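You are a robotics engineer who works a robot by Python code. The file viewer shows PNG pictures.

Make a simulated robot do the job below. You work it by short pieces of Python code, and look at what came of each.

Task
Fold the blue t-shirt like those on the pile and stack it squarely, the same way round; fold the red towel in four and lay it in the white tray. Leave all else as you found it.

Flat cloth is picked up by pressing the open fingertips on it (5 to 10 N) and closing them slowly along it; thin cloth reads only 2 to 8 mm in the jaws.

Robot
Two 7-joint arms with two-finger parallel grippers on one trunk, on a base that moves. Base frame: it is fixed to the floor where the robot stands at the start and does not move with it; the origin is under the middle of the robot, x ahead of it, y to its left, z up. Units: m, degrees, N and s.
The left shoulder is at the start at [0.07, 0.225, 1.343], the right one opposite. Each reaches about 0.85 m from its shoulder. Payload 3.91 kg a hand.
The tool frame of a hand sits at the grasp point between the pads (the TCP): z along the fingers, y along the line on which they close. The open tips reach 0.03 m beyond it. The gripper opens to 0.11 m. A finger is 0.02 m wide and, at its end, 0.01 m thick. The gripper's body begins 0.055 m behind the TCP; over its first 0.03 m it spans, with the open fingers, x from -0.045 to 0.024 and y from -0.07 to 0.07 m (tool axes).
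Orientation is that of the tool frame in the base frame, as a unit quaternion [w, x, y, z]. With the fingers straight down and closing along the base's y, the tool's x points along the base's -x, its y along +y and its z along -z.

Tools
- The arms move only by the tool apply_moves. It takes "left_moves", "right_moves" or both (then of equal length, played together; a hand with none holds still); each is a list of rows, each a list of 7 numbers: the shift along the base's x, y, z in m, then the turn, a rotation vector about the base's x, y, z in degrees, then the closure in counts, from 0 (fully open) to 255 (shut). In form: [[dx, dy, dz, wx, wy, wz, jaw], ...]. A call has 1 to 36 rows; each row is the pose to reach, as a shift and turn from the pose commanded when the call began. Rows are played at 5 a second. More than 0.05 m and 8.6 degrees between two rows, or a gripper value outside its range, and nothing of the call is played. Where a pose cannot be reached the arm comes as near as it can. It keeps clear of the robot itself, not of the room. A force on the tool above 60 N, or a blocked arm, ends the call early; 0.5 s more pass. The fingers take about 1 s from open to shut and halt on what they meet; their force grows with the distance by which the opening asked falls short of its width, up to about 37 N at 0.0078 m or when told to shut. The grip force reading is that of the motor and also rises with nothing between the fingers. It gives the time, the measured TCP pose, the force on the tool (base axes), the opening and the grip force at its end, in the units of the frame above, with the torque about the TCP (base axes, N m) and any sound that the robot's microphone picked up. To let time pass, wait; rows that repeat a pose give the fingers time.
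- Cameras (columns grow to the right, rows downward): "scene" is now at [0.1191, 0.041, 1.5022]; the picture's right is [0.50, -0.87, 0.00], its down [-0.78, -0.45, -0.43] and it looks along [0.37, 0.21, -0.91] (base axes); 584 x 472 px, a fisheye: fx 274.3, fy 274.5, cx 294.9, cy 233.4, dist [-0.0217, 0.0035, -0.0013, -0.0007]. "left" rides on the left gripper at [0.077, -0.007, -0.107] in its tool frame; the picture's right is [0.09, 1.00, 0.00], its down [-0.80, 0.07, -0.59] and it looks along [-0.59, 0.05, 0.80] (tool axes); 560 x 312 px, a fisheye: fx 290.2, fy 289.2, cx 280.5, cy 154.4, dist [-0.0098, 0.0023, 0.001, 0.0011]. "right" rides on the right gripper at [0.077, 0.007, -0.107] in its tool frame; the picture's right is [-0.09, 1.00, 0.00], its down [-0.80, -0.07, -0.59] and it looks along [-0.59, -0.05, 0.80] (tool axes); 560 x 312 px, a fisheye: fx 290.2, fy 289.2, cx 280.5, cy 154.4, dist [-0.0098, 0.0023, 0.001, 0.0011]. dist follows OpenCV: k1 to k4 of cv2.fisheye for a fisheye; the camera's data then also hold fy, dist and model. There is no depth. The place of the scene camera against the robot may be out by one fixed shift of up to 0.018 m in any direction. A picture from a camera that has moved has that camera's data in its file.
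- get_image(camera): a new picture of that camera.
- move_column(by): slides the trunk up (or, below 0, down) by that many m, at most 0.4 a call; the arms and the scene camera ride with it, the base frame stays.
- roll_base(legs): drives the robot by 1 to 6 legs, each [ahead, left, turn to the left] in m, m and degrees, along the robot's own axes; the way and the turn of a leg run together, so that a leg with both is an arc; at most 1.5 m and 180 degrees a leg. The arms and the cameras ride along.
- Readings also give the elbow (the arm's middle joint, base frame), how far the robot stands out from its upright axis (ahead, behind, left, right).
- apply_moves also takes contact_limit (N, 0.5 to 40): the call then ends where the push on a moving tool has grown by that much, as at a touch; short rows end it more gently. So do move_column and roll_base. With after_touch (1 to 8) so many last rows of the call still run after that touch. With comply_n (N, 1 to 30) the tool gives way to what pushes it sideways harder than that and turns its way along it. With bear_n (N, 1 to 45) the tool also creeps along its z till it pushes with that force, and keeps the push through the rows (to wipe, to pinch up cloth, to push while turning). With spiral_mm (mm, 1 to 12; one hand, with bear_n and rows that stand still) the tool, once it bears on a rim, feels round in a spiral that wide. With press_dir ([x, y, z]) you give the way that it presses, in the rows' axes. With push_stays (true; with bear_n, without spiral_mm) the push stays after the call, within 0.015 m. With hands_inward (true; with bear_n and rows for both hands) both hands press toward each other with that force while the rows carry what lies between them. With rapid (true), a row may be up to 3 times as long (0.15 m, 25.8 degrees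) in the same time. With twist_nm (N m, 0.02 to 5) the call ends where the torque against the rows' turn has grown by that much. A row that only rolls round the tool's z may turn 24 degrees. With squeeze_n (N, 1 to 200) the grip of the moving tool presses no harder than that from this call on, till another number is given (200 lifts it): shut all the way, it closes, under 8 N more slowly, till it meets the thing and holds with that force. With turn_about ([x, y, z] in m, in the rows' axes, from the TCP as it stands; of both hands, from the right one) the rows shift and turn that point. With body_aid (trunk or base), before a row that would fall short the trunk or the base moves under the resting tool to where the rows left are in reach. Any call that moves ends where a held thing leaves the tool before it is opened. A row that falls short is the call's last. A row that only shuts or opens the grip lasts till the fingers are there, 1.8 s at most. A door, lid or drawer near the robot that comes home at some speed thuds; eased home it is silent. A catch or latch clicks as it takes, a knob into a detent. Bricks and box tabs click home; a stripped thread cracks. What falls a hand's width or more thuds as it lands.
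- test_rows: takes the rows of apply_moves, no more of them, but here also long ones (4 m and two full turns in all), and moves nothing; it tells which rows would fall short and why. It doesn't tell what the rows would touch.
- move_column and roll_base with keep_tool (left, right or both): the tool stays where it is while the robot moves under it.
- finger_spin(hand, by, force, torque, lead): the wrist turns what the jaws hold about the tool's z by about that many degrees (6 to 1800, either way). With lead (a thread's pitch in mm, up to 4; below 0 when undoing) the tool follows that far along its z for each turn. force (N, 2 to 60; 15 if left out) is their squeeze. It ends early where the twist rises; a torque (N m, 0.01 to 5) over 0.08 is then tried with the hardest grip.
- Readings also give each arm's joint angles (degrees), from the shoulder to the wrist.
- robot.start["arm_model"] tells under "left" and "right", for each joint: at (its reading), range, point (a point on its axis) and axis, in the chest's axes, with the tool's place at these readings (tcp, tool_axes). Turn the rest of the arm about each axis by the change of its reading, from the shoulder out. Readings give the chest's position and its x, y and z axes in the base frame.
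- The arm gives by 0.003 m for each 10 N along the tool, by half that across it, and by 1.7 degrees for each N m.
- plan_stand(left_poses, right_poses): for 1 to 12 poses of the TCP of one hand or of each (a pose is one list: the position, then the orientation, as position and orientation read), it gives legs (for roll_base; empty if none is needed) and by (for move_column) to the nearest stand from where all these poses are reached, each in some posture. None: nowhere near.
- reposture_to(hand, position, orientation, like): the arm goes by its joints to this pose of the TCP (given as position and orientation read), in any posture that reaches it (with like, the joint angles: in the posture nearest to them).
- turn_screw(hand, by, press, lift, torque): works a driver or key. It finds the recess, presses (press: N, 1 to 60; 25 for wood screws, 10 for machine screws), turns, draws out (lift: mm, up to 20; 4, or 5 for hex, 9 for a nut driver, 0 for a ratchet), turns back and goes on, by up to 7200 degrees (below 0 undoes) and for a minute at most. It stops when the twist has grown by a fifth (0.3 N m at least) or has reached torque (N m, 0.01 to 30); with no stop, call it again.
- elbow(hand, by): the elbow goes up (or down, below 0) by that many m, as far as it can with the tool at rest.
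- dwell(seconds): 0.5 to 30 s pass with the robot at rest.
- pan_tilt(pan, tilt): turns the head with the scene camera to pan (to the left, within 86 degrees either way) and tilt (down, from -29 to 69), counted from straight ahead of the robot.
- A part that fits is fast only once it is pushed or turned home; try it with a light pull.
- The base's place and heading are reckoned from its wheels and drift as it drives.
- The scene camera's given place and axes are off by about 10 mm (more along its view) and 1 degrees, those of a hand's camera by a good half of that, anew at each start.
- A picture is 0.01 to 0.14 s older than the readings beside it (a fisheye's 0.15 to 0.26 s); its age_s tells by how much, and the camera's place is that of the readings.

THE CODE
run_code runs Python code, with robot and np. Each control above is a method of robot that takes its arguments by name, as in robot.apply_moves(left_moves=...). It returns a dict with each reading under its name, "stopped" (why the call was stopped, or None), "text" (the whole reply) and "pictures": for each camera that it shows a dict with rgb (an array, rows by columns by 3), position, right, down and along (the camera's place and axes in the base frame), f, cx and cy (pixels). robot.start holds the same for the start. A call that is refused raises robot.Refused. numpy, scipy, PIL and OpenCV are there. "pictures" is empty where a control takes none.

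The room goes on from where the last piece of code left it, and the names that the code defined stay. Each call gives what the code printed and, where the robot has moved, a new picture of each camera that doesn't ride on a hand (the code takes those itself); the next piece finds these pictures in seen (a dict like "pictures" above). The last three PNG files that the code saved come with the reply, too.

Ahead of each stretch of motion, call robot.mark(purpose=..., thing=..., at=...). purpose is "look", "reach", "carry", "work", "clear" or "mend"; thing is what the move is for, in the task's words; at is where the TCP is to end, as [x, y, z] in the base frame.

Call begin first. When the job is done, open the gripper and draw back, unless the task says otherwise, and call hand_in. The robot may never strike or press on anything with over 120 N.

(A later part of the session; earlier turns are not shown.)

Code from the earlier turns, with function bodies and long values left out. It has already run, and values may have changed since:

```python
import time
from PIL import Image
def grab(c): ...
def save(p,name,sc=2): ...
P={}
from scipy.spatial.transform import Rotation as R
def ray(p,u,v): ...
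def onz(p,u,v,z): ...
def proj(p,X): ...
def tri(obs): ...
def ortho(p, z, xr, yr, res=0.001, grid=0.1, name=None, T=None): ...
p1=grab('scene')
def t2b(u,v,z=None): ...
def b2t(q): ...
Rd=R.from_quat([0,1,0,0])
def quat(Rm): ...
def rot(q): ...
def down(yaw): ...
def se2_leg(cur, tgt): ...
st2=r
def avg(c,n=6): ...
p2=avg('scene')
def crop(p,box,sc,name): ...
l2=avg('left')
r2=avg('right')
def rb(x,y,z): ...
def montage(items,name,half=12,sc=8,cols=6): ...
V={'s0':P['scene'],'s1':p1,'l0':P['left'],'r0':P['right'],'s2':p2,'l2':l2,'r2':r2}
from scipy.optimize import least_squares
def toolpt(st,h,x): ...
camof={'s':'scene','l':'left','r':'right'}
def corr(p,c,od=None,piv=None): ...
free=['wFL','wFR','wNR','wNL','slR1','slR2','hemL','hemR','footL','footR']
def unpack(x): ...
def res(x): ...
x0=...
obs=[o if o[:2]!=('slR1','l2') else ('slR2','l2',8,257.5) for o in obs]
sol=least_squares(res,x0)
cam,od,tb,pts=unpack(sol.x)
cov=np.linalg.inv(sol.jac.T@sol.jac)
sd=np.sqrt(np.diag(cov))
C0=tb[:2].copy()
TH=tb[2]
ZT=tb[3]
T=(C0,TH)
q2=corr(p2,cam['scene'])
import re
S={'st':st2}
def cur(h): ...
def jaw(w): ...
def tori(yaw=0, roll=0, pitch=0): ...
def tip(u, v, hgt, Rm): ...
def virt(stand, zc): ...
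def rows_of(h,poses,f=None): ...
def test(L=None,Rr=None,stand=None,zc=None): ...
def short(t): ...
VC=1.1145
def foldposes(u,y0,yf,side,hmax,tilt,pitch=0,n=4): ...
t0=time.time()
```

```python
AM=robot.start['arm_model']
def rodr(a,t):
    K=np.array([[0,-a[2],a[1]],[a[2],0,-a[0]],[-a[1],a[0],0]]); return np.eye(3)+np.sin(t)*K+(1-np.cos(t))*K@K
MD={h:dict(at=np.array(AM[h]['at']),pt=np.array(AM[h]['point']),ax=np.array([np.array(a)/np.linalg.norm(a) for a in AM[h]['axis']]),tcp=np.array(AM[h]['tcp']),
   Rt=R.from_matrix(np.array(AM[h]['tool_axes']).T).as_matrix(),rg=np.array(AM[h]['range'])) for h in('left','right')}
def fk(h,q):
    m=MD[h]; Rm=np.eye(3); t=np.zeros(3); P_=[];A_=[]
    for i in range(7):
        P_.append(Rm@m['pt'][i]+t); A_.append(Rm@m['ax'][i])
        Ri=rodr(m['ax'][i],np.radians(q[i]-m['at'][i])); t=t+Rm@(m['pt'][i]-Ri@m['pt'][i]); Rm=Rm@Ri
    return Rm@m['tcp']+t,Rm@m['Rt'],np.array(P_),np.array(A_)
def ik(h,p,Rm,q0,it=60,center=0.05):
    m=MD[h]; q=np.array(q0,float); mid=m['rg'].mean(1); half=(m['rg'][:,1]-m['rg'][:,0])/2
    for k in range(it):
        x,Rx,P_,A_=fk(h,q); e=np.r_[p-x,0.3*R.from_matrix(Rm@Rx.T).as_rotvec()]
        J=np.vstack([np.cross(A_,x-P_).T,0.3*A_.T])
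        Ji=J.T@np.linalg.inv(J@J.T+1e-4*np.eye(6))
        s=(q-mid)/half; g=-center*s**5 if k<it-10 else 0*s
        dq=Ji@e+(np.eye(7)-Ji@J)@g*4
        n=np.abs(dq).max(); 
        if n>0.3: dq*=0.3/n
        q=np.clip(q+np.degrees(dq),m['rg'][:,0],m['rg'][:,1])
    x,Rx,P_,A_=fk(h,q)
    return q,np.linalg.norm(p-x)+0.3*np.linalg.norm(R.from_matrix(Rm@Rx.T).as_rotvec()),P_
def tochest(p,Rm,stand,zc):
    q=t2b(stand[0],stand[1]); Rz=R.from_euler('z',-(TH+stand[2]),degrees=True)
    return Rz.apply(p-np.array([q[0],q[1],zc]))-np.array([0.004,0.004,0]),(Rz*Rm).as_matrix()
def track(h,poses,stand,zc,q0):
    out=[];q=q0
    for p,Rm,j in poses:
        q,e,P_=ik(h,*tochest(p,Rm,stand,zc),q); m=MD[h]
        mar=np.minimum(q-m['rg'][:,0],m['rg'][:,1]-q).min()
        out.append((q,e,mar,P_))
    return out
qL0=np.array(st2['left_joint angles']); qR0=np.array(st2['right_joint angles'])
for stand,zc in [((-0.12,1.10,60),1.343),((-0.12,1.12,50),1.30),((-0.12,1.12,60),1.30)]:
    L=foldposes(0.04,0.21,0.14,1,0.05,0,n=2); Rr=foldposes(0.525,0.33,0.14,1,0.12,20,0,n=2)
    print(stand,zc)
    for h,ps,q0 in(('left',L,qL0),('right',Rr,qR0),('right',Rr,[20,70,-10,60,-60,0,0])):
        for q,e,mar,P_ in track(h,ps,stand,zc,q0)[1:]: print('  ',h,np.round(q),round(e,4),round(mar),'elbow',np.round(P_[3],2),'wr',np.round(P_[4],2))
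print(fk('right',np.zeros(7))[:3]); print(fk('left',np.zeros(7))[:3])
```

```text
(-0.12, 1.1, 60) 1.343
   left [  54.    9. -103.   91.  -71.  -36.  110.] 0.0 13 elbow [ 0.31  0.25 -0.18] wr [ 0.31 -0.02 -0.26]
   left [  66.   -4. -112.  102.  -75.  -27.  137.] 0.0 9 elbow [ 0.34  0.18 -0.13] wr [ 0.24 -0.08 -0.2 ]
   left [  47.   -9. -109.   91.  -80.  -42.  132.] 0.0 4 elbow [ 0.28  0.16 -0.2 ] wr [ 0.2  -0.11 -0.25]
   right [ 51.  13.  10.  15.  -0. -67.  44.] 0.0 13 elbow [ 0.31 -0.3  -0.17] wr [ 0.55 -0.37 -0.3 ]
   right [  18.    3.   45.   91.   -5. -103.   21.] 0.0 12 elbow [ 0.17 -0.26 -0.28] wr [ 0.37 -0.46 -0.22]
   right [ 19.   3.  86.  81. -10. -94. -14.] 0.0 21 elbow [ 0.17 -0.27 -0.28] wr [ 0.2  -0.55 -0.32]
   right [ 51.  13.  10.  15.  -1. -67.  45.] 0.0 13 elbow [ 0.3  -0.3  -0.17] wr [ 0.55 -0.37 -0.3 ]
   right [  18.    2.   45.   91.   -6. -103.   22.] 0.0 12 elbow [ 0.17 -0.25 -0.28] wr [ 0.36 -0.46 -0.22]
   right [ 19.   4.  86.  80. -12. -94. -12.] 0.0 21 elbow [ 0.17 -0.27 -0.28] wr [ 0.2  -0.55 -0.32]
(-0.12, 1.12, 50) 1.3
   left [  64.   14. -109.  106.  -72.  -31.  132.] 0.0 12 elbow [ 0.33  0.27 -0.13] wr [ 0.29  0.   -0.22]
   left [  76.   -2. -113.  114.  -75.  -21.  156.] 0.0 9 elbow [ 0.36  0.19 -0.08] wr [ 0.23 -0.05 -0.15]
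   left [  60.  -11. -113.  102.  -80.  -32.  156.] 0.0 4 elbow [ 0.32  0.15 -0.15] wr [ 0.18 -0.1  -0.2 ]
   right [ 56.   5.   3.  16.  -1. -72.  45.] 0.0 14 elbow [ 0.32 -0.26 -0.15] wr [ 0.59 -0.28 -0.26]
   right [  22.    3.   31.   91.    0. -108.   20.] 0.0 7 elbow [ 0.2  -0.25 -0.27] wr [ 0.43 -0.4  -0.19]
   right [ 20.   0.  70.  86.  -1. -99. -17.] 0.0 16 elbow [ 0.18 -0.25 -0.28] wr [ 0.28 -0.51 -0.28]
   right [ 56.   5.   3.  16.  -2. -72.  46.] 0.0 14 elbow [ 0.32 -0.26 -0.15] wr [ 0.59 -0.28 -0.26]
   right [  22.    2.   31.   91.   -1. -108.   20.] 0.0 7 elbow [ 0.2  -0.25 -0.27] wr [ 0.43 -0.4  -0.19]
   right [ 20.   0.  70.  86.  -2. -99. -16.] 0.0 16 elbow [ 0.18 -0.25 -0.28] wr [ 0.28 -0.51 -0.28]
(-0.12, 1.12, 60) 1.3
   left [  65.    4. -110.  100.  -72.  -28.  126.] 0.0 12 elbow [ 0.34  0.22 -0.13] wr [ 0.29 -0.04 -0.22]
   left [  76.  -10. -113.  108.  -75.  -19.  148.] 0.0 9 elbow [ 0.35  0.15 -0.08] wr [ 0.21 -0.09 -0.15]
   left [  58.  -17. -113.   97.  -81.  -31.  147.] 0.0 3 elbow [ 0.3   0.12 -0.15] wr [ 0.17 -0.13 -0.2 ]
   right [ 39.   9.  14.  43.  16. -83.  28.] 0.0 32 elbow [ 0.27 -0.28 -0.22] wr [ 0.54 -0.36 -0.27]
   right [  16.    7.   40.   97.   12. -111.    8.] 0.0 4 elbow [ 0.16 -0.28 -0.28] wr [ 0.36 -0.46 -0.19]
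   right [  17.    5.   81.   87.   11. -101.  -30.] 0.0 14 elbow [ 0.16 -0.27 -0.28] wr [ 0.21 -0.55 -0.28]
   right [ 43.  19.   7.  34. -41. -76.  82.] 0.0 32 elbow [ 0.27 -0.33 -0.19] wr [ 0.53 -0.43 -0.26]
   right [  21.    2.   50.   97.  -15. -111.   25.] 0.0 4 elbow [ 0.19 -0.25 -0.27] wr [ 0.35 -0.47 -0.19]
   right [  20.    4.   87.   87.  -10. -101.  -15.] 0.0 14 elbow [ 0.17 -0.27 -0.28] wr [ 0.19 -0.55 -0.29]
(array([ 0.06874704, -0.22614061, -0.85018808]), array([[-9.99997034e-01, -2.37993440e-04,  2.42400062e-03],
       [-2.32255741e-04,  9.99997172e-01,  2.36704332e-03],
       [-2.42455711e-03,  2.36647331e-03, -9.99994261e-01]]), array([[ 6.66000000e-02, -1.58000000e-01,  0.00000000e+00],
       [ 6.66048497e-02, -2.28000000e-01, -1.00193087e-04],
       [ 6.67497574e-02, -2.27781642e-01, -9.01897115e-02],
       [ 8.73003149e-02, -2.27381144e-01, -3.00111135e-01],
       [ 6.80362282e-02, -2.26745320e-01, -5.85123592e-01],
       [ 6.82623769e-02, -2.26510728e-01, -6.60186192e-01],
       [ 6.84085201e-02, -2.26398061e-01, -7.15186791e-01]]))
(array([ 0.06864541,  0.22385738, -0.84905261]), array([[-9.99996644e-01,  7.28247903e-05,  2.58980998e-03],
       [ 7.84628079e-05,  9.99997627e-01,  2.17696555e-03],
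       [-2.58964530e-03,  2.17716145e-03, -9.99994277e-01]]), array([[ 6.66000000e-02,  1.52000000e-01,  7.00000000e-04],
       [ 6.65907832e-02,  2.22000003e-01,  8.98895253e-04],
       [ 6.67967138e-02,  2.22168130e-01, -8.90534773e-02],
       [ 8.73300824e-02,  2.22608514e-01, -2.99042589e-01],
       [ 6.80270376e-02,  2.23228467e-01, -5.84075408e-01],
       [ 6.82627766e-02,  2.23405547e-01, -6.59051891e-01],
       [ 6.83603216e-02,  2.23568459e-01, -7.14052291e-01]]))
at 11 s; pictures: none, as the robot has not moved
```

```python
res_=[]
t0=time.time()
for v in (0.98,1.03,1.08):
 for h in (45,60,72):
  for zc in (1.29,1.343):
    stand=(-0.12,v,h); row={}
    for pl in (0,-20):
        tr=track('left',foldposes(0.04,0.21,0.14,1,0.05,0,pl,n=2),stand,zc,qL0)
        row['L%d'%pl]=(round(max(t[1] for t in tr),3),round(min(t[2] for t in tr)),np.round(tr[-1][3][4][:2],2).tolist())
    for pr in (0,-15,-30):
        tr=track('right',foldposes(0.525,0.33,0.14,1,0.12,15,pr,n=2),stand,zc,qR0)
        row['R%d'%pr]=(round(max(t[1] for t in tr),3),round(min(t[2] for t in tr)))
    print(stand,zc,{k:tuple(float(x) if not isinstance(x,list) else x for x in w) for k,w in row.items()})
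print(time.time()-t0)
```

```text
(-0.12, 0.98, 45) 1.29 {'L0': (0.0, 12.0, [0.29, 0.02]), 'L-20': (0.0, 14.0, [0.23, 0.14]), 'R0': (0.551, 0.0), 'R-15': (0.666, 0.0), 'R-30': (0.283, 0.0)}
(-0.12, 0.98, 45) 1.343 {'L0': (0.0, 12.0, [0.3, 0.03]), 'L-20': (0.0, 22.0, [0.2, 0.15]), 'R0': (0.655, 0.0), 'R-15': (0.71, 0.0), 'R-30': (0.267, 0.0)}
(-0.12, 0.98, 60) 1.29 {'L0': (0.0, 12.0, [0.28, -0.05]), 'L-20': (0.0, 21.0, [0.26, 0.07]), 'R0': (0.063, 9.0), 'R-15': (0.778, 0.0), 'R-30': (1.094, 0.0)}
(-0.12, 0.98, 60) 1.343 {'L0': (0.0, 11.0, [0.29, -0.04]), 'L-20': (0.0, 24.0, [0.24, 0.09]), 'R0': (0.086, 17.0), 'R-15': (0.059, 17.0), 'R-30': (0.046, 5.0)}
(-0.12, 0.98, 72) 1.29 {'L0': (0.0, 11.0, [0.27, -0.1]), 'L-20': (0.0, 21.0, [0.27, 0.02]), 'R0': (0.024, 6.0), 'R-15': (0.0, 14.0), 'R-30': (0.0, 21.0)}
(-0.12, 0.98, 72) 1.343 {'L0': (0.0, 10.0, [0.28, -0.09]), 'L-20': (0.0, 22.0, [0.25, 0.04]), 'R0': (0.537, 0.0), 'R-15': (0.701, 0.0), 'R-30': (0.0, 15.0)}
(-0.12, 1.03, 45) 1.29 {'L0': (0.0, 10.0, [0.25, -0.02]), 'L-20': (0.0, 13.0, [0.2, 0.11]), 'R0': (0.081, 11.0), 'R-15': (0.7, 0.0), 'R-30': (0.034, 15.0)}
(-0.12, 1.03, 45) 1.343 {'L0': (0.0, 9.0, [0.27, -0.01]), 'L-20': (0.0, 20.0, [0.15, 0.12]), 'R0': (0.103, 17.0), 'R-15': (0.735, 0.0), 'R-30': (0.699, 0.0)}
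(-0.12, 1.03, 60) 1.29 {'L0': (0.0, 9.0, [0.24, -0.08]), 'L-20': (0.0, 18.0, [0.22, 0.05]), 'R0': (0.027, 6.0), 'R-15': (0.0, 14.0), 'R-30': (0.0, 28.0)}
(-0.12, 1.03, 60) 1.343 {'L0': (0.0, 9.0, [0.25, -0.07]), 'L-20': (0.0, 23.0, [0.19, 0.07]), 'R0': (0.051, 14.0), 'R-15': (0.841, 0.0), 'R-30': (0.0, 12.0)}
(-0.12, 1.03, 72) 1.29 {'L0': (0.0, 8.0, [0.22, -0.12]), 'L-20': (0.0, 19.0, [0.23, 0.0]), 'R0': (0.0, 4.0), 'R-15': (0.0, 16.0), 'R-30': (0.0, 14.0)}
(-0.12, 1.03, 72) 1.343 {'L0': (0.0, 7.0, [0.24, -0.11]), 'L-20': (0.0, 21.0, [0.2, 0.03]), 'R0': (0.321, 0.0), 'R-15': (0.0, 17.0), 'R-30': (0.0, 22.0)}
(-0.12, 1.08, 45) 1.29 {'L0': (0.0, 7.0, [0.22, -0.06]), 'L-20': (0.0, 12.0, [0.16, 0.08]), 'R0': (0.044, 8.0), 'R-15': (0.741, 0.0), 'R-30': (0.0, 24.0)}
(-0.12, 1.08, 45) 1.343 {'L0': (0.0, 7.0, [0.23, -0.05]), 'L-20': (0.0, 19.0, [0.12, 0.08]), 'R0': (0.067, 16.0), 'R-15': (0.038, 8.0), 'R-30': (1.113, 0.0)}
(-0.12, 1.08, 60) 1.29 {'L0': (0.0, 6.0, [0.2, -0.11]), 'L-20': (0.0, 13.0, [0.18, 0.03]), 'R0': (0.0, 4.0), 'R-15': (0.0, 13.0), 'R-30': (0.0, 22.0)}
(-0.12, 1.08, 60) 1.343 {'L0': (0.0, 6.0, [0.21, -0.1]), 'L-20': (0.0, 22.0, [0.14, 0.05]), 'R0': (0.609, 0.0), 'R-15': (0.0, 19.0), 'R-30': (0.0, 28.0)}
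(-0.12, 1.08, 72) 1.29 {'L0': (0.0, 4.0, [0.18, -0.14]), 'L-20': (0.0, 16.0, [0.18, -0.0]), 'R0': (0.0, 2.0), 'R-15': (0.0, 15.0), 'R-30': (0.0, 16.0)}
(-0.12, 1.08, 72) 1.343 {'L0': (0.0, 4.0, [0.19, -0.13]), 'L-20': (0.0, 19.0, [0.14, 0.02]), 'R0': (0.0, 10.0), 'R-15': (0.0, 21.0), 'R-30': (0.0, 20.0)}
5.003880262374878
at 11 s; pictures: none, as the robot has not moved
```

```python
Rn=R.from_euler('z',19.7,degrees=True)*Rd
for z in (0.75,0.62):
 for x in (-0.02,-0.1,-0.18):
    t=test(None,[(rb(0.3,-0.2,z+0.05),Rn,0),(rb(0.1,-0.3,z),Rn,0),(rb(x,-0.3,z),Rn,0),(rb(x,0.0,z),Rn,0)])
    print(z,x,short(t))
for stand in [(-0.12,1.06,62),(-0.13,1.08,62)]:
  for pl,pr in ((-15,-20),(-20,-25)):
    L=foldposes(0.04,0.215,0.14,1,0.05,0,pl); Rr=foldposes(0.525,0.335,0.14,1,0.12,15,pr)
    print(stand,pl,pr,short(test(L,Rr,stand,1.343))[:330])
```

```text
0.75 -0.02 right hand would fall short: row 3, 4 (row 3: the arm would meet the robot's body; short by 0.017 m and 0.0 deg
0.75 -0.1 right hand would fall short: row 3, 4 (row 3: the arm would meet the robot's body; short by 0.098 m and 0.0 deg
0.75 -0.18 right hand would fall short: row 3, 4 (row 3: the arm would meet the robot's body; short by 0.178 m and 0.0 deg
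0.62 -0.02 right hand would fall short: row 4 (row 4: the arm would meet the robot's body; short by 0.115 m and 0.0 deg
0.62 -0.1 right hand would fall short: row 4 (row 4: the arm would meet the robot's body; short by 0.151 m and 0.0 deg
0.62 -0.18 right hand would fall short: row 4 (row 4: the arm would meet the robot's body; short by 0.15 m and 0.0 deg
(-0.12, 1.06, 62) -15 -20 every row is in reach
(-0.12, 1.06, 62) -20 -25 every row is in reach
(-0.13, 1.08, 62) -15 -20 every row is in reach
(-0.13, 1.08, 62) -20 -25 every row is in reach
at 11 s; pictures: scene
```

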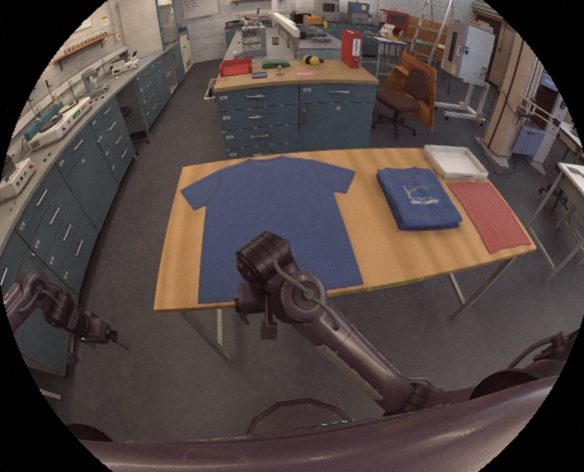

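```python
def upd(r): S['st']=r; return r
def standpose(s): return list(t2b(s[0],s[1]))+[TH+s[2]]
def where():
    x,y,hd=S['st']['robot x, y, heading']; return np.round([*b2t([x,y]),hd-TH],3)
def brief(r):
    print('t',r['time_s'],'stopped',r['stopped'],'base',where())
    for h in('left','right'):
        p=np.array(r[h+'_position']); Rm=rot(r[h+'_orientation']); t=p+Rm.apply([0,0,0.03])
        print(' ',h,'tip uvh',np.round([*b2t(t),t[2]-ZT],4),'F',r[h+'_force'],'open',r[h+'_opening'],'grip',r[h+'_gripper_force'],'q',r[h+'_joint angles'])
    extra=[l for l in r['text'].split('\n') if not re.match(r'(time_s|left_|right_|trunk|robot x|stands|chest|head)',l)]
    if extra: print('  ',extra)
print(where())
leg=se2_leg(S['st']['robot x, y, heading'],standpose((-0.125,1.065,62))); print(leg)
robot.mark(purpose="reach",thing="blue t-shirt's left sleeve and hem",at=[float(x) for x in t2b(0.525,VC+0.335,ZT+0.03)])
r=upd(robot.roll_base(legs=[leg])); brief(r)
def view(c,n=4): 
    p=avg(c,n); return corr(p,cam[c])
s3=view('scene'); save(s3,'s.png'); r3=view('right'); save(r3,'right.png')
ortho(s3,ZT+0.004,(-0.05,0.78),(0.65,1.56),0.001,grid=0.05,name='o1.png',T=T)
```

```text
[-0.496  1.116  0.39 ]
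[0.3060890918492835, -0.24740721432226156, 61.60999660052551]
t 14.4 stopped None base [-0.123  1.07  62.39 ]
  left tip uvh [-0.3672  1.5842  0.1094] F [-0.2, 0.6, 0.9] open 0.11 grip 0.0 q [-13.3, 82.7, -8.2, 104.3, -70.8, -12.1, 101.9]
  right tip uvh [0.0425 1.4088 0.1612] F [-0.6, -0.1, 1.2] open 0.11 grip 0.0 q [4.6, -2.5, -38.1, 109.8, 1.8, -115.0, 36.7]
at 14 s; pictures: scene, s.png, right.png, o1.png
```

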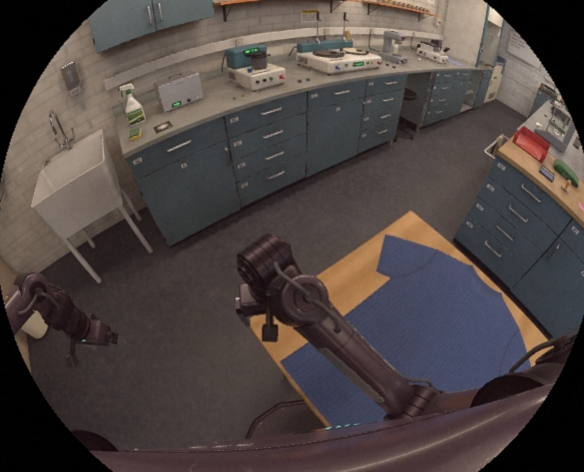

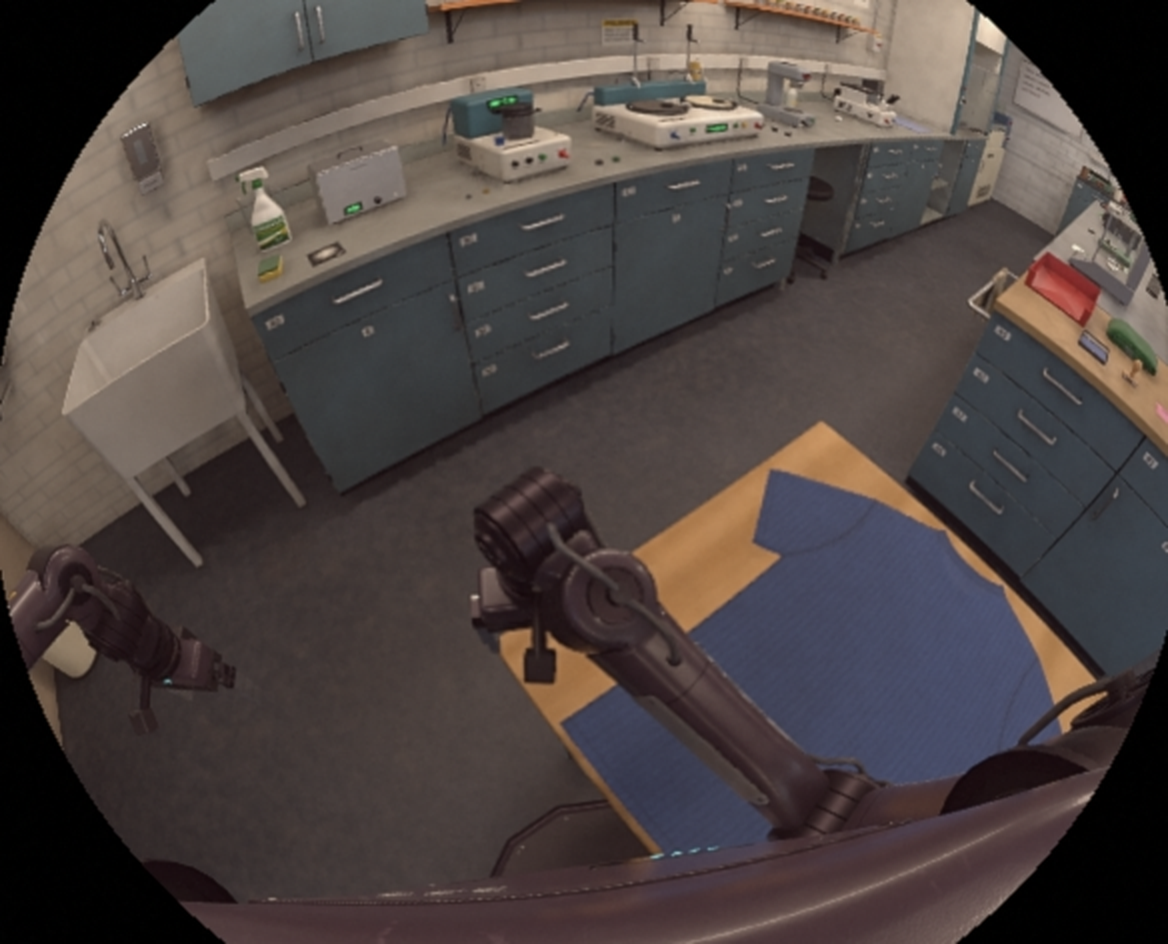

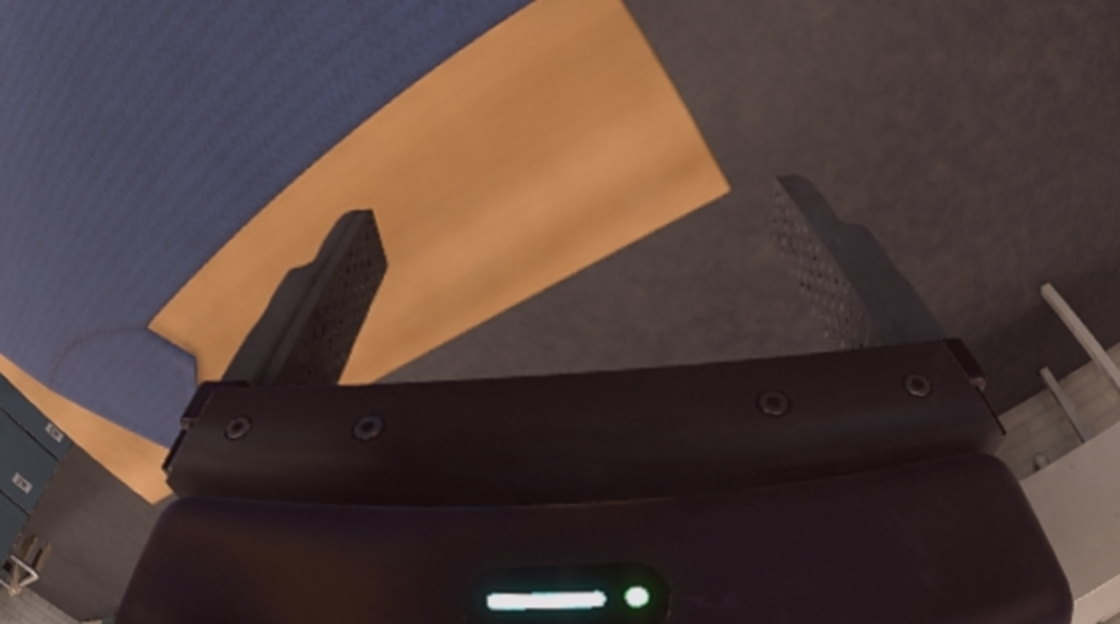

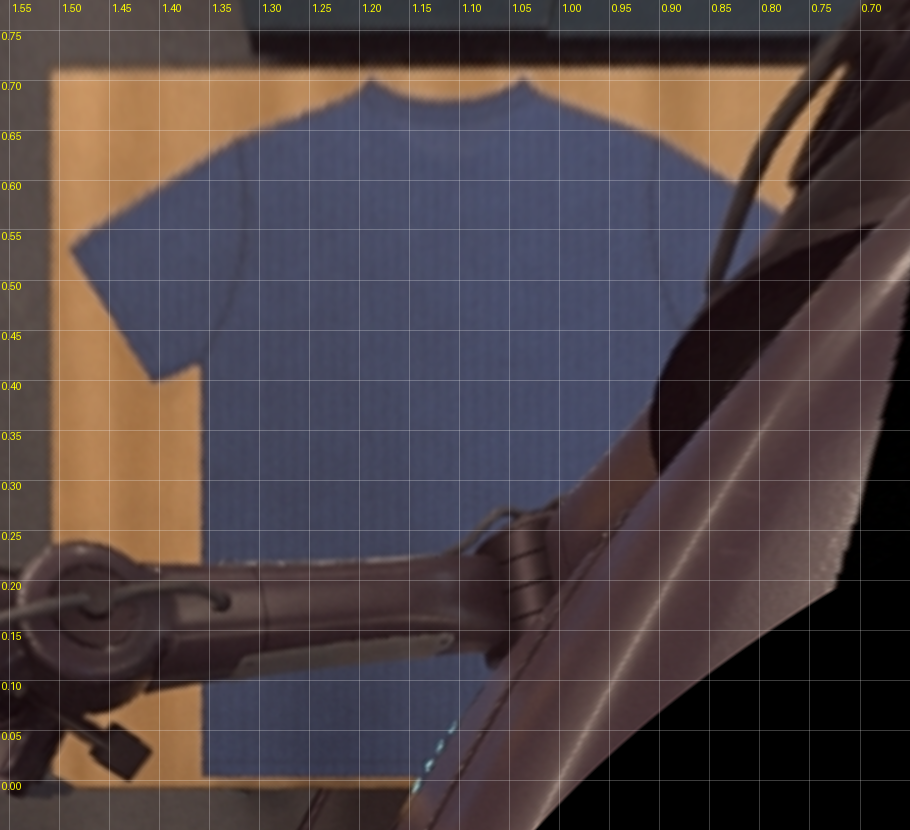

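```python
from scipy.spatial.transform import Slerp
from scipy.interpolate import CubicSpline, PchipInterpolator
def shiftT(du,dv,dth=0,about=None):
    # features seen at nominal+(du,dv) -> move the table frame so that they read nominal
    global C0,TH,T
    if about is None: about=(0.35,VC)
    q=t2b(about[0]+du,about[1]+dv); TH=TH+dth; a=np.radians(TH)
    C0=q-about[0]*np.array([np.cos(a),np.sin(a)])-about[1]*np.array([-np.sin(a),np.cos(a)]); T=(C0,TH)
print('right cam: TNL',b2t(onz(r3,730/2-.25,189/2-.25,ZT)),'armpit',b2t(onz(r3,148/2,327/2,ZT+.003)))
shiftT(-0.006,-0.001)
CJ={'left':0.0,'right':0.0}   # commanded closure
CP={}                         # commanded pose
def cur(h):
    if h in CP: return CP[h]
    st=S['st']; return np.array(st[h+'_position']),rot(st[h+'_orientation'])
def dense(h,wps,m=200,smooth=True):
    p0,R0=cur(h); W=[(p0,R0,CJ[h])]+list(wps)
    Pw=np.array([w[0] for w in W]); c=[0]
    for a,b in zip(W[:-1],W[1:]):
        c.append(c[-1]+max(np.linalg.norm(b[0]-a[0])/0.05,np.degrees((b[1]*a[1].inv()).magnitude())/8.6,1e-3))
    c=np.array(c); f=PchipInterpolator(c,Pw) if smooth and len(W)>2 else (lambda s:np.stack([np.interp(s,c,Pw[:,i]) for i in range(3)],-1))
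    sl=Slerp(c,R.concatenate([w[1] for w in W])); J=[w[2] for w in W]
    return c[-1],(lambda s:(f(np.clip(s,0,1)*c[-1]),sl(np.clip(s,0,1)*c[-1]),float(np.interp(s*c[-1],c,J))))
def ease(n,k=2.5):
    w=np.array([min(1,(i+0.7)/k,(n-i-0.3)/k) for i in range(n)]); return np.cumsum(w)/w.sum()
def plan(L=None,Rr=None,speed=0.8,nmin=3):
    D={h:dense(h,w) for h,w in(('left',L),('right',Rr)) if w}
    need=max(d[0] for d in D.values())
    for n in range(nmin,80):
        s=ease(n); out={h:[d[1](x) for x in s] for h,d in D.items()}; ok=True
        for h,ps in out.items():
            a=cur(h)
            for b in ps:
                if np.linalg.norm(b[0]-a[0])>0.05*speed or np.degrees((b[1]*a[1].inv()).magnitude())>8.6*min(0.95,speed*1.15): ok=False
                a=b
        if ok: return out
def check(ps): return test(ps.get('left'),ps.get('right'))
def play(ps,verbose=True,**kw):
    a={h+'_moves':rows_of(h,p) for h,p in ps.items()}
    r=upd(robot.apply_moves(**a,**kw))
    for h,p in ps.items():
        CJ[h]=p[-1][2]
        if r['stopped'] is None and not any(k in kw for k in('bear_n','comply_n','contact_limit','body_aid')) and np.linalg.norm(p[-1][0]-np.array(r[h+'_position']))<0.006: CP[h]=(p[-1][0],p[-1][1])
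        else: CP.pop(h,None)
    if verbose: brief(r)
    return r
RL=tori(pitch=-15); RR=tori(pitch=-20); W0=0.05
gL=(0.04,VC+0.2455-0.007-W0/2); gR=(0.522,VC+0.366-0.007-W0/2)
ps=plan(L=[(tip(-0.12,1.45,0.11,tori(yaw=25,pitch=-8)),tori(yaw=25,pitch=-8),jaw(0.08)),(tip(*gL,0.035,RL),RL,jaw(W0))],
        Rr=[(tip(0.36,1.44,0.11,tori(yaw=15,pitch=-14)),tori(yaw=15,pitch=-14),jaw(0.07)),(tip(*gR,0.035,RR),RR,jaw(W0))])
print(len(ps['left'])); t=check(ps); print(t)
if t.startswith('every'):
    r=play(ps)
    l4=view('left'); r4=view('right'); save(l4,'left.png'); save(r4,'right.png')
    a=ortho(l4,ZT+0.003,(-0.05,0.2),(1.2,1.55),0.0005,grid=0.02,T=T); b=ortho(r4,ZT+0.003,(0.42,0.67),(1.25,1.6),0.0005,grid=0.02,T=T)
    M=Image.new('RGB',(a.width+b.width,a.height)); M.paste(a,(0,0)); M.paste(b,(a.width,0)); M.save('o1.png')
```

```text
right cam: TNL [-0.00547758  1.51154384] armpit [0.41468993 1.36673065]
15
every row is in reach
t 18.6 stopped None base [-0.117  1.071 62.39 ]
  left tip uvh [0.0402 1.3258 0.0364] F [-1.1, 0.8, -0.3] open 0.051 grip 0.0 q [41.7, 27.4, -87.3, 107.4, -59.6, -47.8, 86.7]
  right tip uvh [0.5222 1.4474 0.0357] F [0.4, 1.3, 1.5] open 0.0515 grip 0.0 q [30.8, 12.5, -5.9, 52.5, 12.5, -72.6, 49.8]
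   ["left joints allow a turn about the tool's z of: [300.0, -250.0]", "right joints allow a turn about the tool's z of: [270.0, -360.0]"]
at 19 s; pictures: scene, left.png, right.png, o1.png
```

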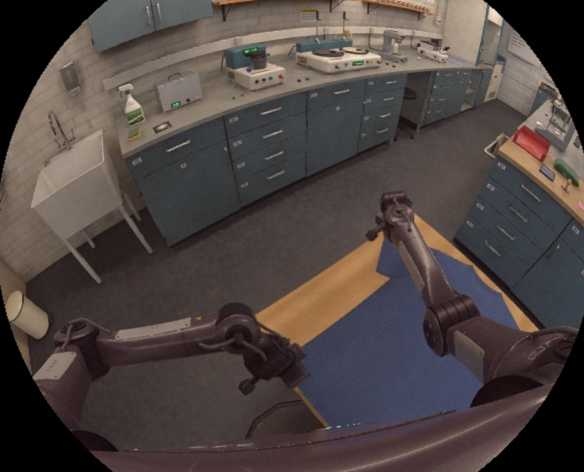

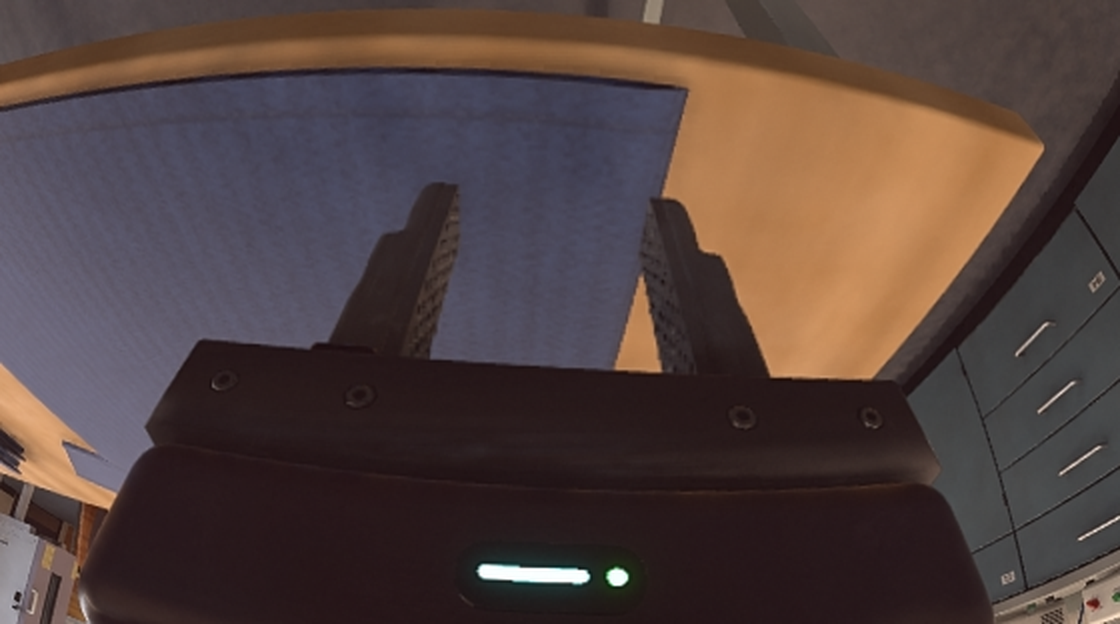

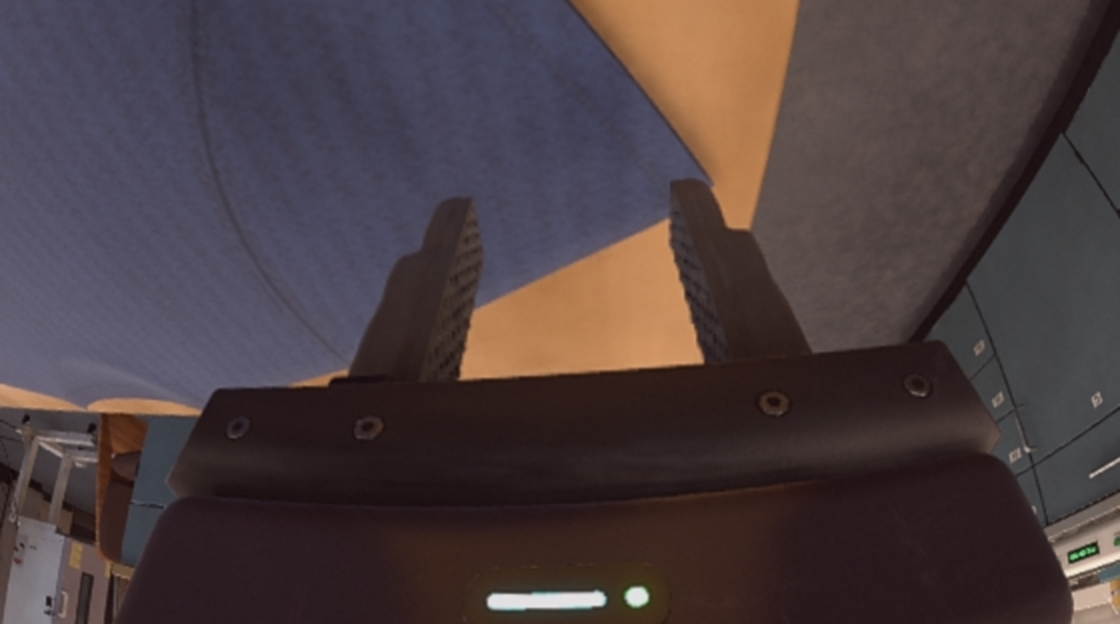

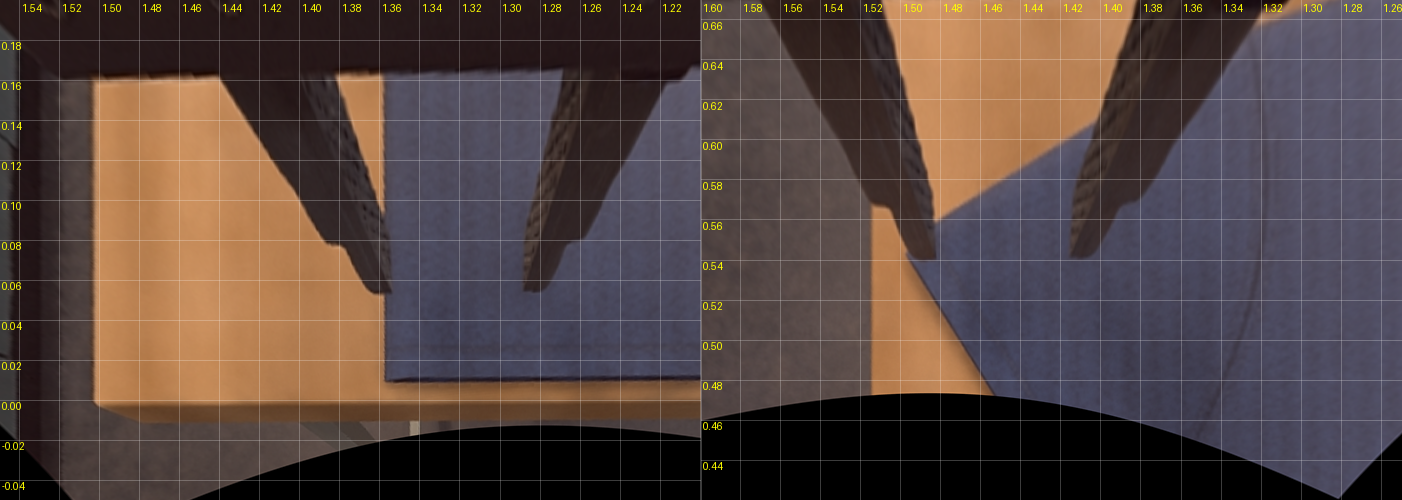

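```python
st4=S['st']
V.update({'s3':s3,'r3':r3,'l4':l4,'r4':r4})
def uncorr(p,c):
    q=dict(p); M2=np.stack([p['right'],p['down'],p['along']],1); M=M2@R.from_rotvec(np.radians(c[:3])).as_matrix().T
    q['position']=p['position']-M@np.array(c[3:6]); q['right'],q['down'],q['along']=M.T; return q
for k in('s3','r3','l4','r4'): V[k]=uncorr(V[k],cam[camof[k[0]]])
o3=[('TFL','s3',411,210.3),('hemL','s3',280.3,360.7),('slL1','s3',385,234.3),('slL2','s3',376,270.5),('apL','s3',390,277.8),('TNL','r3',365,94.3),('apL','r3',73.8,163.3),('TFL','r3',78,251.5),('TNL','l4',522,74),('hemL','l4',344,44.5),
 ('slL1','s2',180.3,190.3),('slL2','s2',193.3,210.3),('apL','s2',205.5,205.3)]
of=[('l2',-0.055,178,90.3),('l2',0.055,374.7,103.7),('l4',-0.0255,229,92),('l4',0.0255,325,98.7),('r2',-0.055,185.7,104.5),('r2',0.055,388.7,88.7),('r4',-0.02575,235.7,98.3),('r4',0.02575,334.7,90)]
montage([(a+' '+b,V[b],u,v) for a,b,u,v in o3]+[(b,V[b],u,v) for b,y,u,v in of],'m.png')
```

```text
at 19 s; pictures: m.png
```

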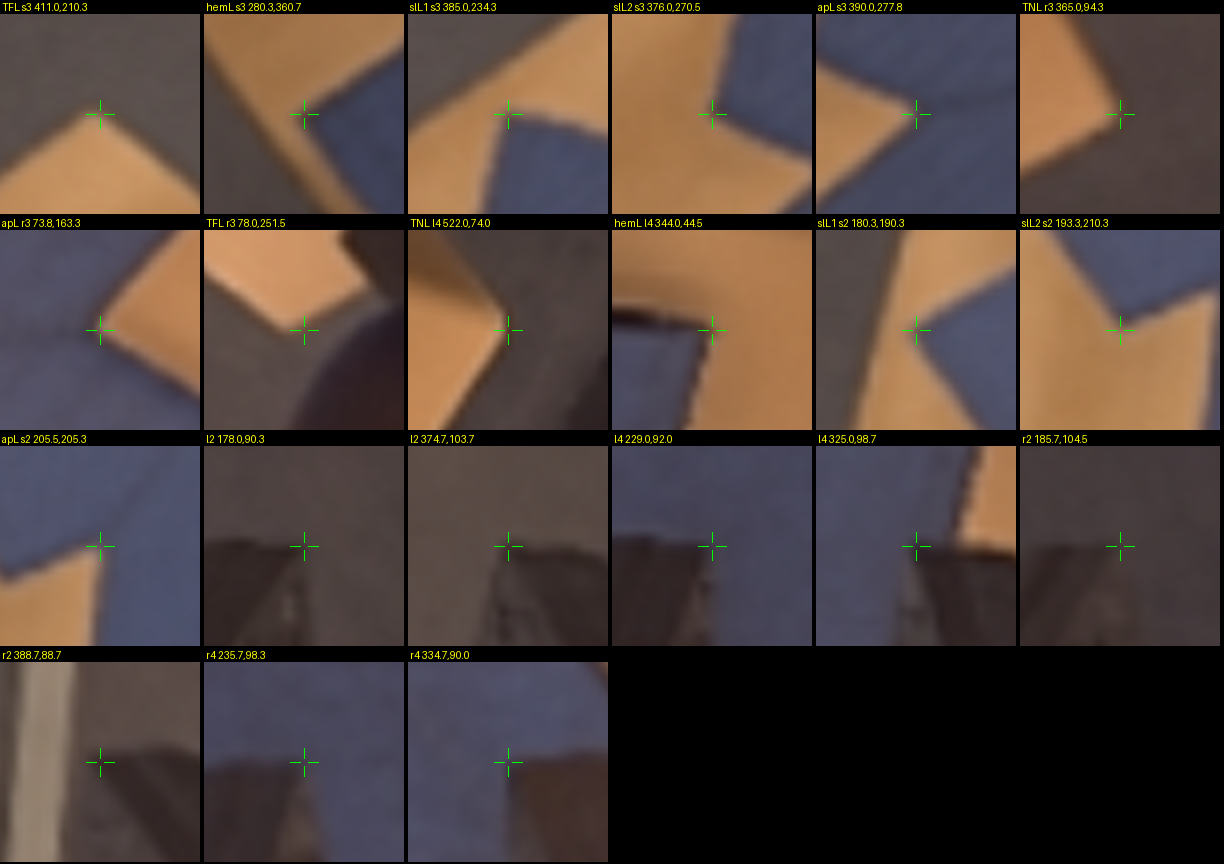

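```python
o3=[('TFL','s3',410.7,210.0),('hemL','s3',280.3,361),('slL1','s3',385,234.6),('slL2','s3',375.8,270.8),('apL','s3',390.3,277.8),('TNL','r3',365,94.3),('apL','r3',73.3,163.3),('TFL','r3',76.3,252),('TNL','l4',522.2,73.5),('hemL','l4',343.7,44.7),
 ('slL1','s2',180.0,190.3),('slL2','s2',193.3,209.8),('apL','s2',205.7,204.8)]
of=[('l2',-0.055,178,90.0),('l2',0.055,373.7,104),('l4',-0.0255,229,91.7),('l4',0.0255,324.3,98.7),('r2',-0.055,185.7,104.3),('r2',0.055,388.3,87.7),('r4',-0.02575,235.5,98.0),('r4',0.02575,334.3,89.7)]
obsA=obs+o3
free=['wFL','wFR','wNR','wNL','slR1','slR2','hemL','hemR','footL','footR','slL1','slL2','apL']
piv2=st2['robot x, y, heading'][:2]
def res2(x,zfix=None):
    cam,od,tb,pts=unpack(x[:-6]); od2=x[-6:-3]; ft=x[-3:]; out=[]
    for n,vw,u,v in obsA:
        c=cam[camof[vw[0]]]; k=vw[1]
        q=corr(V[vw],c) if k in'34' else corr(V[vw],c,od2,piv2) if k=='2' else corr(V[vw],c,od,(0,0))
        out+=list((proj(q,pts[n])-[u,v])/(2.0 if n.startswith('foot') else 0.6))
    for vw,y,u,v in of:
        h=camof[vw[0]]; q=corr(V[vw],cam[h]); st=st2 if vw[1]=='2' else st4
        out+=list((proj(q,toolpt(st,h,[0.01+ft[0],y+np.sign(y)*ft[1],0.03+ft[2]]))-[u,v])/0.7)
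    out+=list(x[0:3]/0.8)+list(x[3:6]/0.01)+list(x[6:9]/0.45)+list(x[9:12]/0.005)+list(x[12:15]/0.45)+list(x[15:18]/0.005)+[od[0]/0.03,od[1]/0.03,od[2]/1.0,od2[0]/0.015,od2[1]/0.015,od2[2]/1.0]+list(ft/[0.003,0.001,0.001])
    if zfix: out.append((tb[3]-zfix)/0.001)
    return np.array(out)
x1=np.r_[sol.x,.54,1.49,.40,1.41,.42,1.36,np.zeros(6)]
def fit(zfix=None):
    global sol2,cam,od,tb,pts,C0,TH,ZT,T
    sol2=least_squares(res2,x1,kwargs=dict(zfix=zfix)); cam,od,tb,pts=unpack(sol2.x[:-6])
    sd=np.sqrt(np.diag(np.linalg.inv(sol2.jac.T@sol2.jac)))
    print('cost',sol2.cost,len(sol2.fun),len(x1)); print({k:np.round(v,4) for k,v in cam.items()},np.round(od,4),np.round(tb,4),np.round(sd[21:27],4),np.round(sol2.x[-6:],4))
    print({n:np.round(sol2.x[27+2*i:29+2*i],3) for i,n in enumerate(free)})
    C0=tb[:2].copy(); TH=tb[2]; ZT=tb[3]; T=(C0,TH)
fit()
print(np.round(sol2.fun[2*len(obs):2*len(obsA)+16].reshape(-1,2),1).tolist())
brief(S['st'])
```

```text
cost 25.801989274734918 135 59
{'scene': array([-0.1293, -0.244 ,  0.7598, -0.0068,  0.0131,  0.0105]), 'left': array([-0.3585, -0.2032,  0.1364,  0.0041,  0.0062, -0.0035]), 'right': array([-0.4554, -0.4056,  0.061 , -0.0015,  0.0053,  0.0008])} [ 0.0013 -0.0253 -0.281 ] [ 0.3264  0.0715 19.3384  0.7955  0.729   1.5246] [0.0057 0.0067 0.1953 0.0017 0.0047 0.0082] [-0.0079 -0.0008  0.1032 -0.0013  0.0005 -0.    ]
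{'wFL': array([0.434, 0.324]), 'wFR': array([0.429, 0.021]), 'wNR': array([0.023, 0.023]), 'wNL': array([0.025, 0.334]), 'slR1': array([0.545, 0.742]), 'slR2': array([0.408, 0.827]), 'hemL': array([0.01 , 1.372]), 'hemR': array([0.007, 0.876]), 'footL': array([0.038, 1.462]), 'footR': array([0.04 , 0.077]), 'slL1': array([0.541, 1.502]), 'slL2': array([0.407, 1.422]), 'apL': array([0.425, 1.374])}
[[-0.1, -0.8], [-1.4, -0.5], [0.2, -0.0], [-0.1, -0.6], [-0.4, -0.6], [0.3, 0.1], [-0.6, -0.0], [-0.6, 0.2], [-0.2, -0.2], [-0.3, 0.0], [-0.1, 0.2], [0.7, 0.6], [-0.0, 0.9], [-0.1, -0.5], [0.9, 0.8], [0.1, -0.1], [-0.3, -0.0], [-0.7, -1.1], [-1.4, 0.1], [0.8, 0.1], [0.7, 0.7]]
t 18.6 stopped None base [-0.122  1.08  62.362]
  left tip uvh [0.0358 1.3347 0.0386] F [-1.1, 0.8, -0.3] open 0.051 grip 0.0 q [41.7, 27.4, -87.3, 107.4, -59.6, -47.8, 86.7]
  right tip uvh [0.5179 1.456  0.0379] F [0.4, 1.3, 1.5] open 0.0515 grip 0.0 q [30.8, 12.5, -5.9, 52.5, 12.5, -72.6, 49.8]
   ["left joints allow a turn about the tool's z of: [300.0, -250.0]", "right joints allow a turn about the tool's z of: [270.0, -360.0]"]
at 19 s; pictures: none, as the robot has not moved
```

```python
VC=1.1235
RL=tori(pitch=-15); RR=tori(pitch=-20)
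gL=(0.042,1.3395); gR=(0.531,1.459)
robot.mark(purpose="reach",thing="blue t-shirt's left sleeve and hem",at=[float(x) for x in tip(*gR,0.005,RR)])
ps=plan(L=[(tip(*gL,0.011,RL),RL,CJ['left'])],Rr=[(tip(*gR,0.012,RR),RR,CJ['right'])],speed=0.3)
r=play(ps)
def still(n,hands=('left','right')): return {h:[(*cur(h),CJ[h])]*n for h in hands}
r=play(still(4),bear_n=7,press_dir=[0,0,-1])
save(view('left',1),'left.png'); save(view('right',1),'right.png')
```

```text
t 20.3 stopped None base [-0.122  1.08  62.362]
  left tip uvh [0.0415 1.3375 0.0126] F [0.0, 0.3, 1.9] open 0.051 grip 0.0 q [40.7, 26.5, -89.3, 102.6, -53.0, -46.9, 80.6]
  right tip uvh [0.5309 1.4581 0.0127] F [0.5, 2.0, 0.6] open 0.0474 grip 0.1 q [34.6, 12.0, -5.0, 42.4, 10.9, -65.8, 50.2]
   ["left joints allow a turn about the tool's z of: [300.0, -240.0]", "right joints allow a turn about the tool's z of: [270.0, -360.0]"]
t 21.6 stopped None base [-0.122  1.08  62.362]
  left tip uvh [0.0418 1.337  0.0091] F [-1.2, 0.1, 5.4] open 0.05 grip 0.1 q [40.5, 26.4, -89.8, 102.0, -51.5, -47.0, 79.5]
  right tip uvh [0.5312 1.4581 0.0103] F [2.2, 1.3, 6.9] open 0.0503 grip 0.0 q [35.3, 11.9, -5.1, 40.9, 10.9, -65.0, 50.4]
   ["left joints allow a turn about the tool's z of: [300.0, -240.0]", "right joints allow a turn about the tool's z of: [190.0, -360.0]"]
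at 22 s; pictures: scene, left.png, right.png
```

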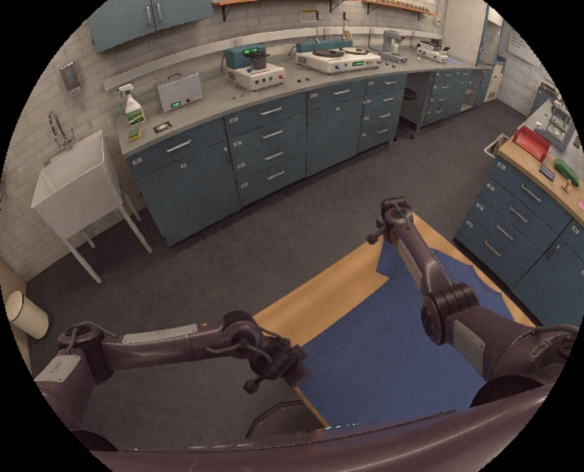

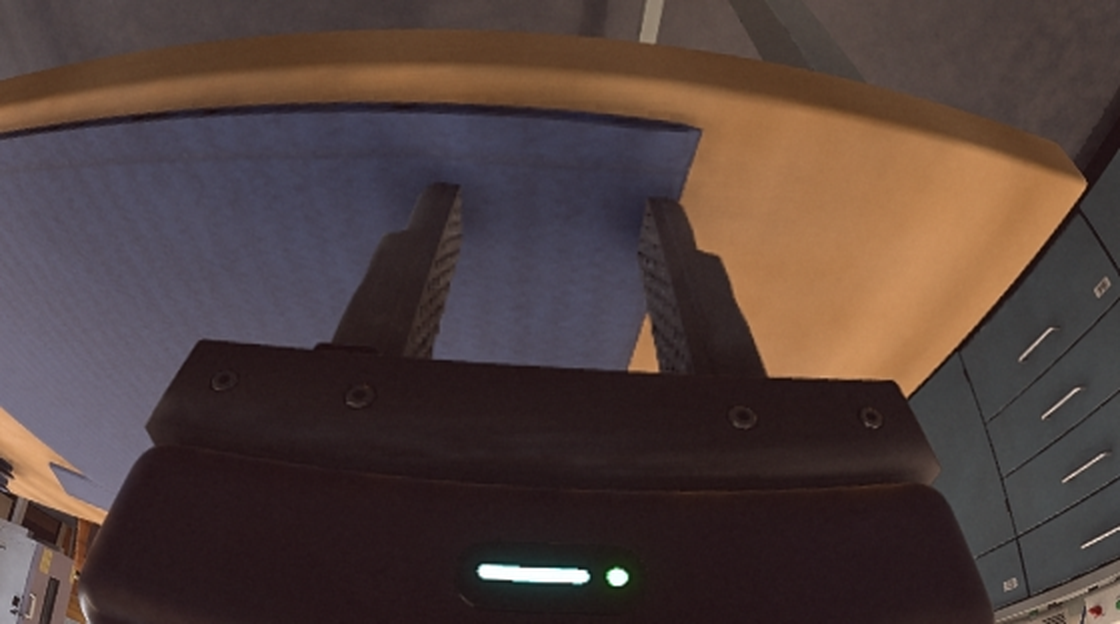

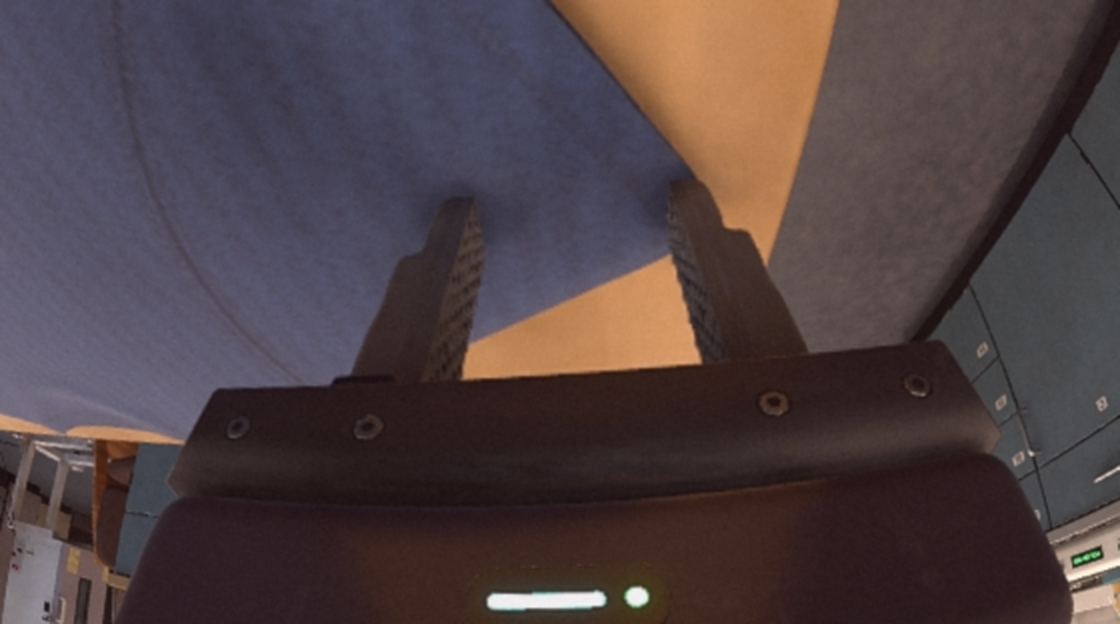

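```python
def EU(): a=np.radians(TH); return np.array([np.cos(a),np.sin(a),0])
def EV(): a=np.radians(TH); return np.array([-np.sin(a),np.cos(a),0])
def pinch(shift,w0,force=7,n=6,pre=1):
    # shift: dict hand-> unit vector along which the hand slides by half of the closing
    ps={}
    ws=list(np.linspace(w0,0.014,n)[1:])+[0,0,0]
    for h,d in shift.items():
        p,Rm=cur(h); ps[h]=[(p,Rm,CJ[h])]*pre+[(p+np.array(d)*(w0-max(w,0.006))/2,Rm,jaw(w)) for w in ws]
    return play(ps,bear_n=force,press_dir=[0,0,-1])
robot.mark(purpose="work",thing="blue t-shirt: fold the left side in",at=[float(x) for x in tip(0.531,VC-0.03,0.02,RR)])
r=pinch({'left':-EV(),'right':-EV()},0.05)
save(view('left',1),'left.png'); save(view('right',1),'right.png')
```

```text
t 24.1 stopped None base [-0.122  1.08  62.362]
  left tip uvh [0.0416 1.3169 0.009 ] F [0.1, 3.5, 7.7] open 0.0044 grip 8.4 q [39.0, 25.3, -90.5, 103.0, -50.9, -49.6, 80.5]
  right tip uvh [0.5313 1.4377 0.0103] F [-0.7, 2.3, 8.0] open 0.0046 grip 5.0 q [30.1, 12.9, -3.0, 48.3, 10.7, -67.0, 49.3]
   ["left joints allow a turn about the tool's z of: [300.0, -240.0]", "right joints allow a turn about the tool's z of: [270.0, -360.0]"]
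at 24 s; pictures: scene, left.png, right.png
```

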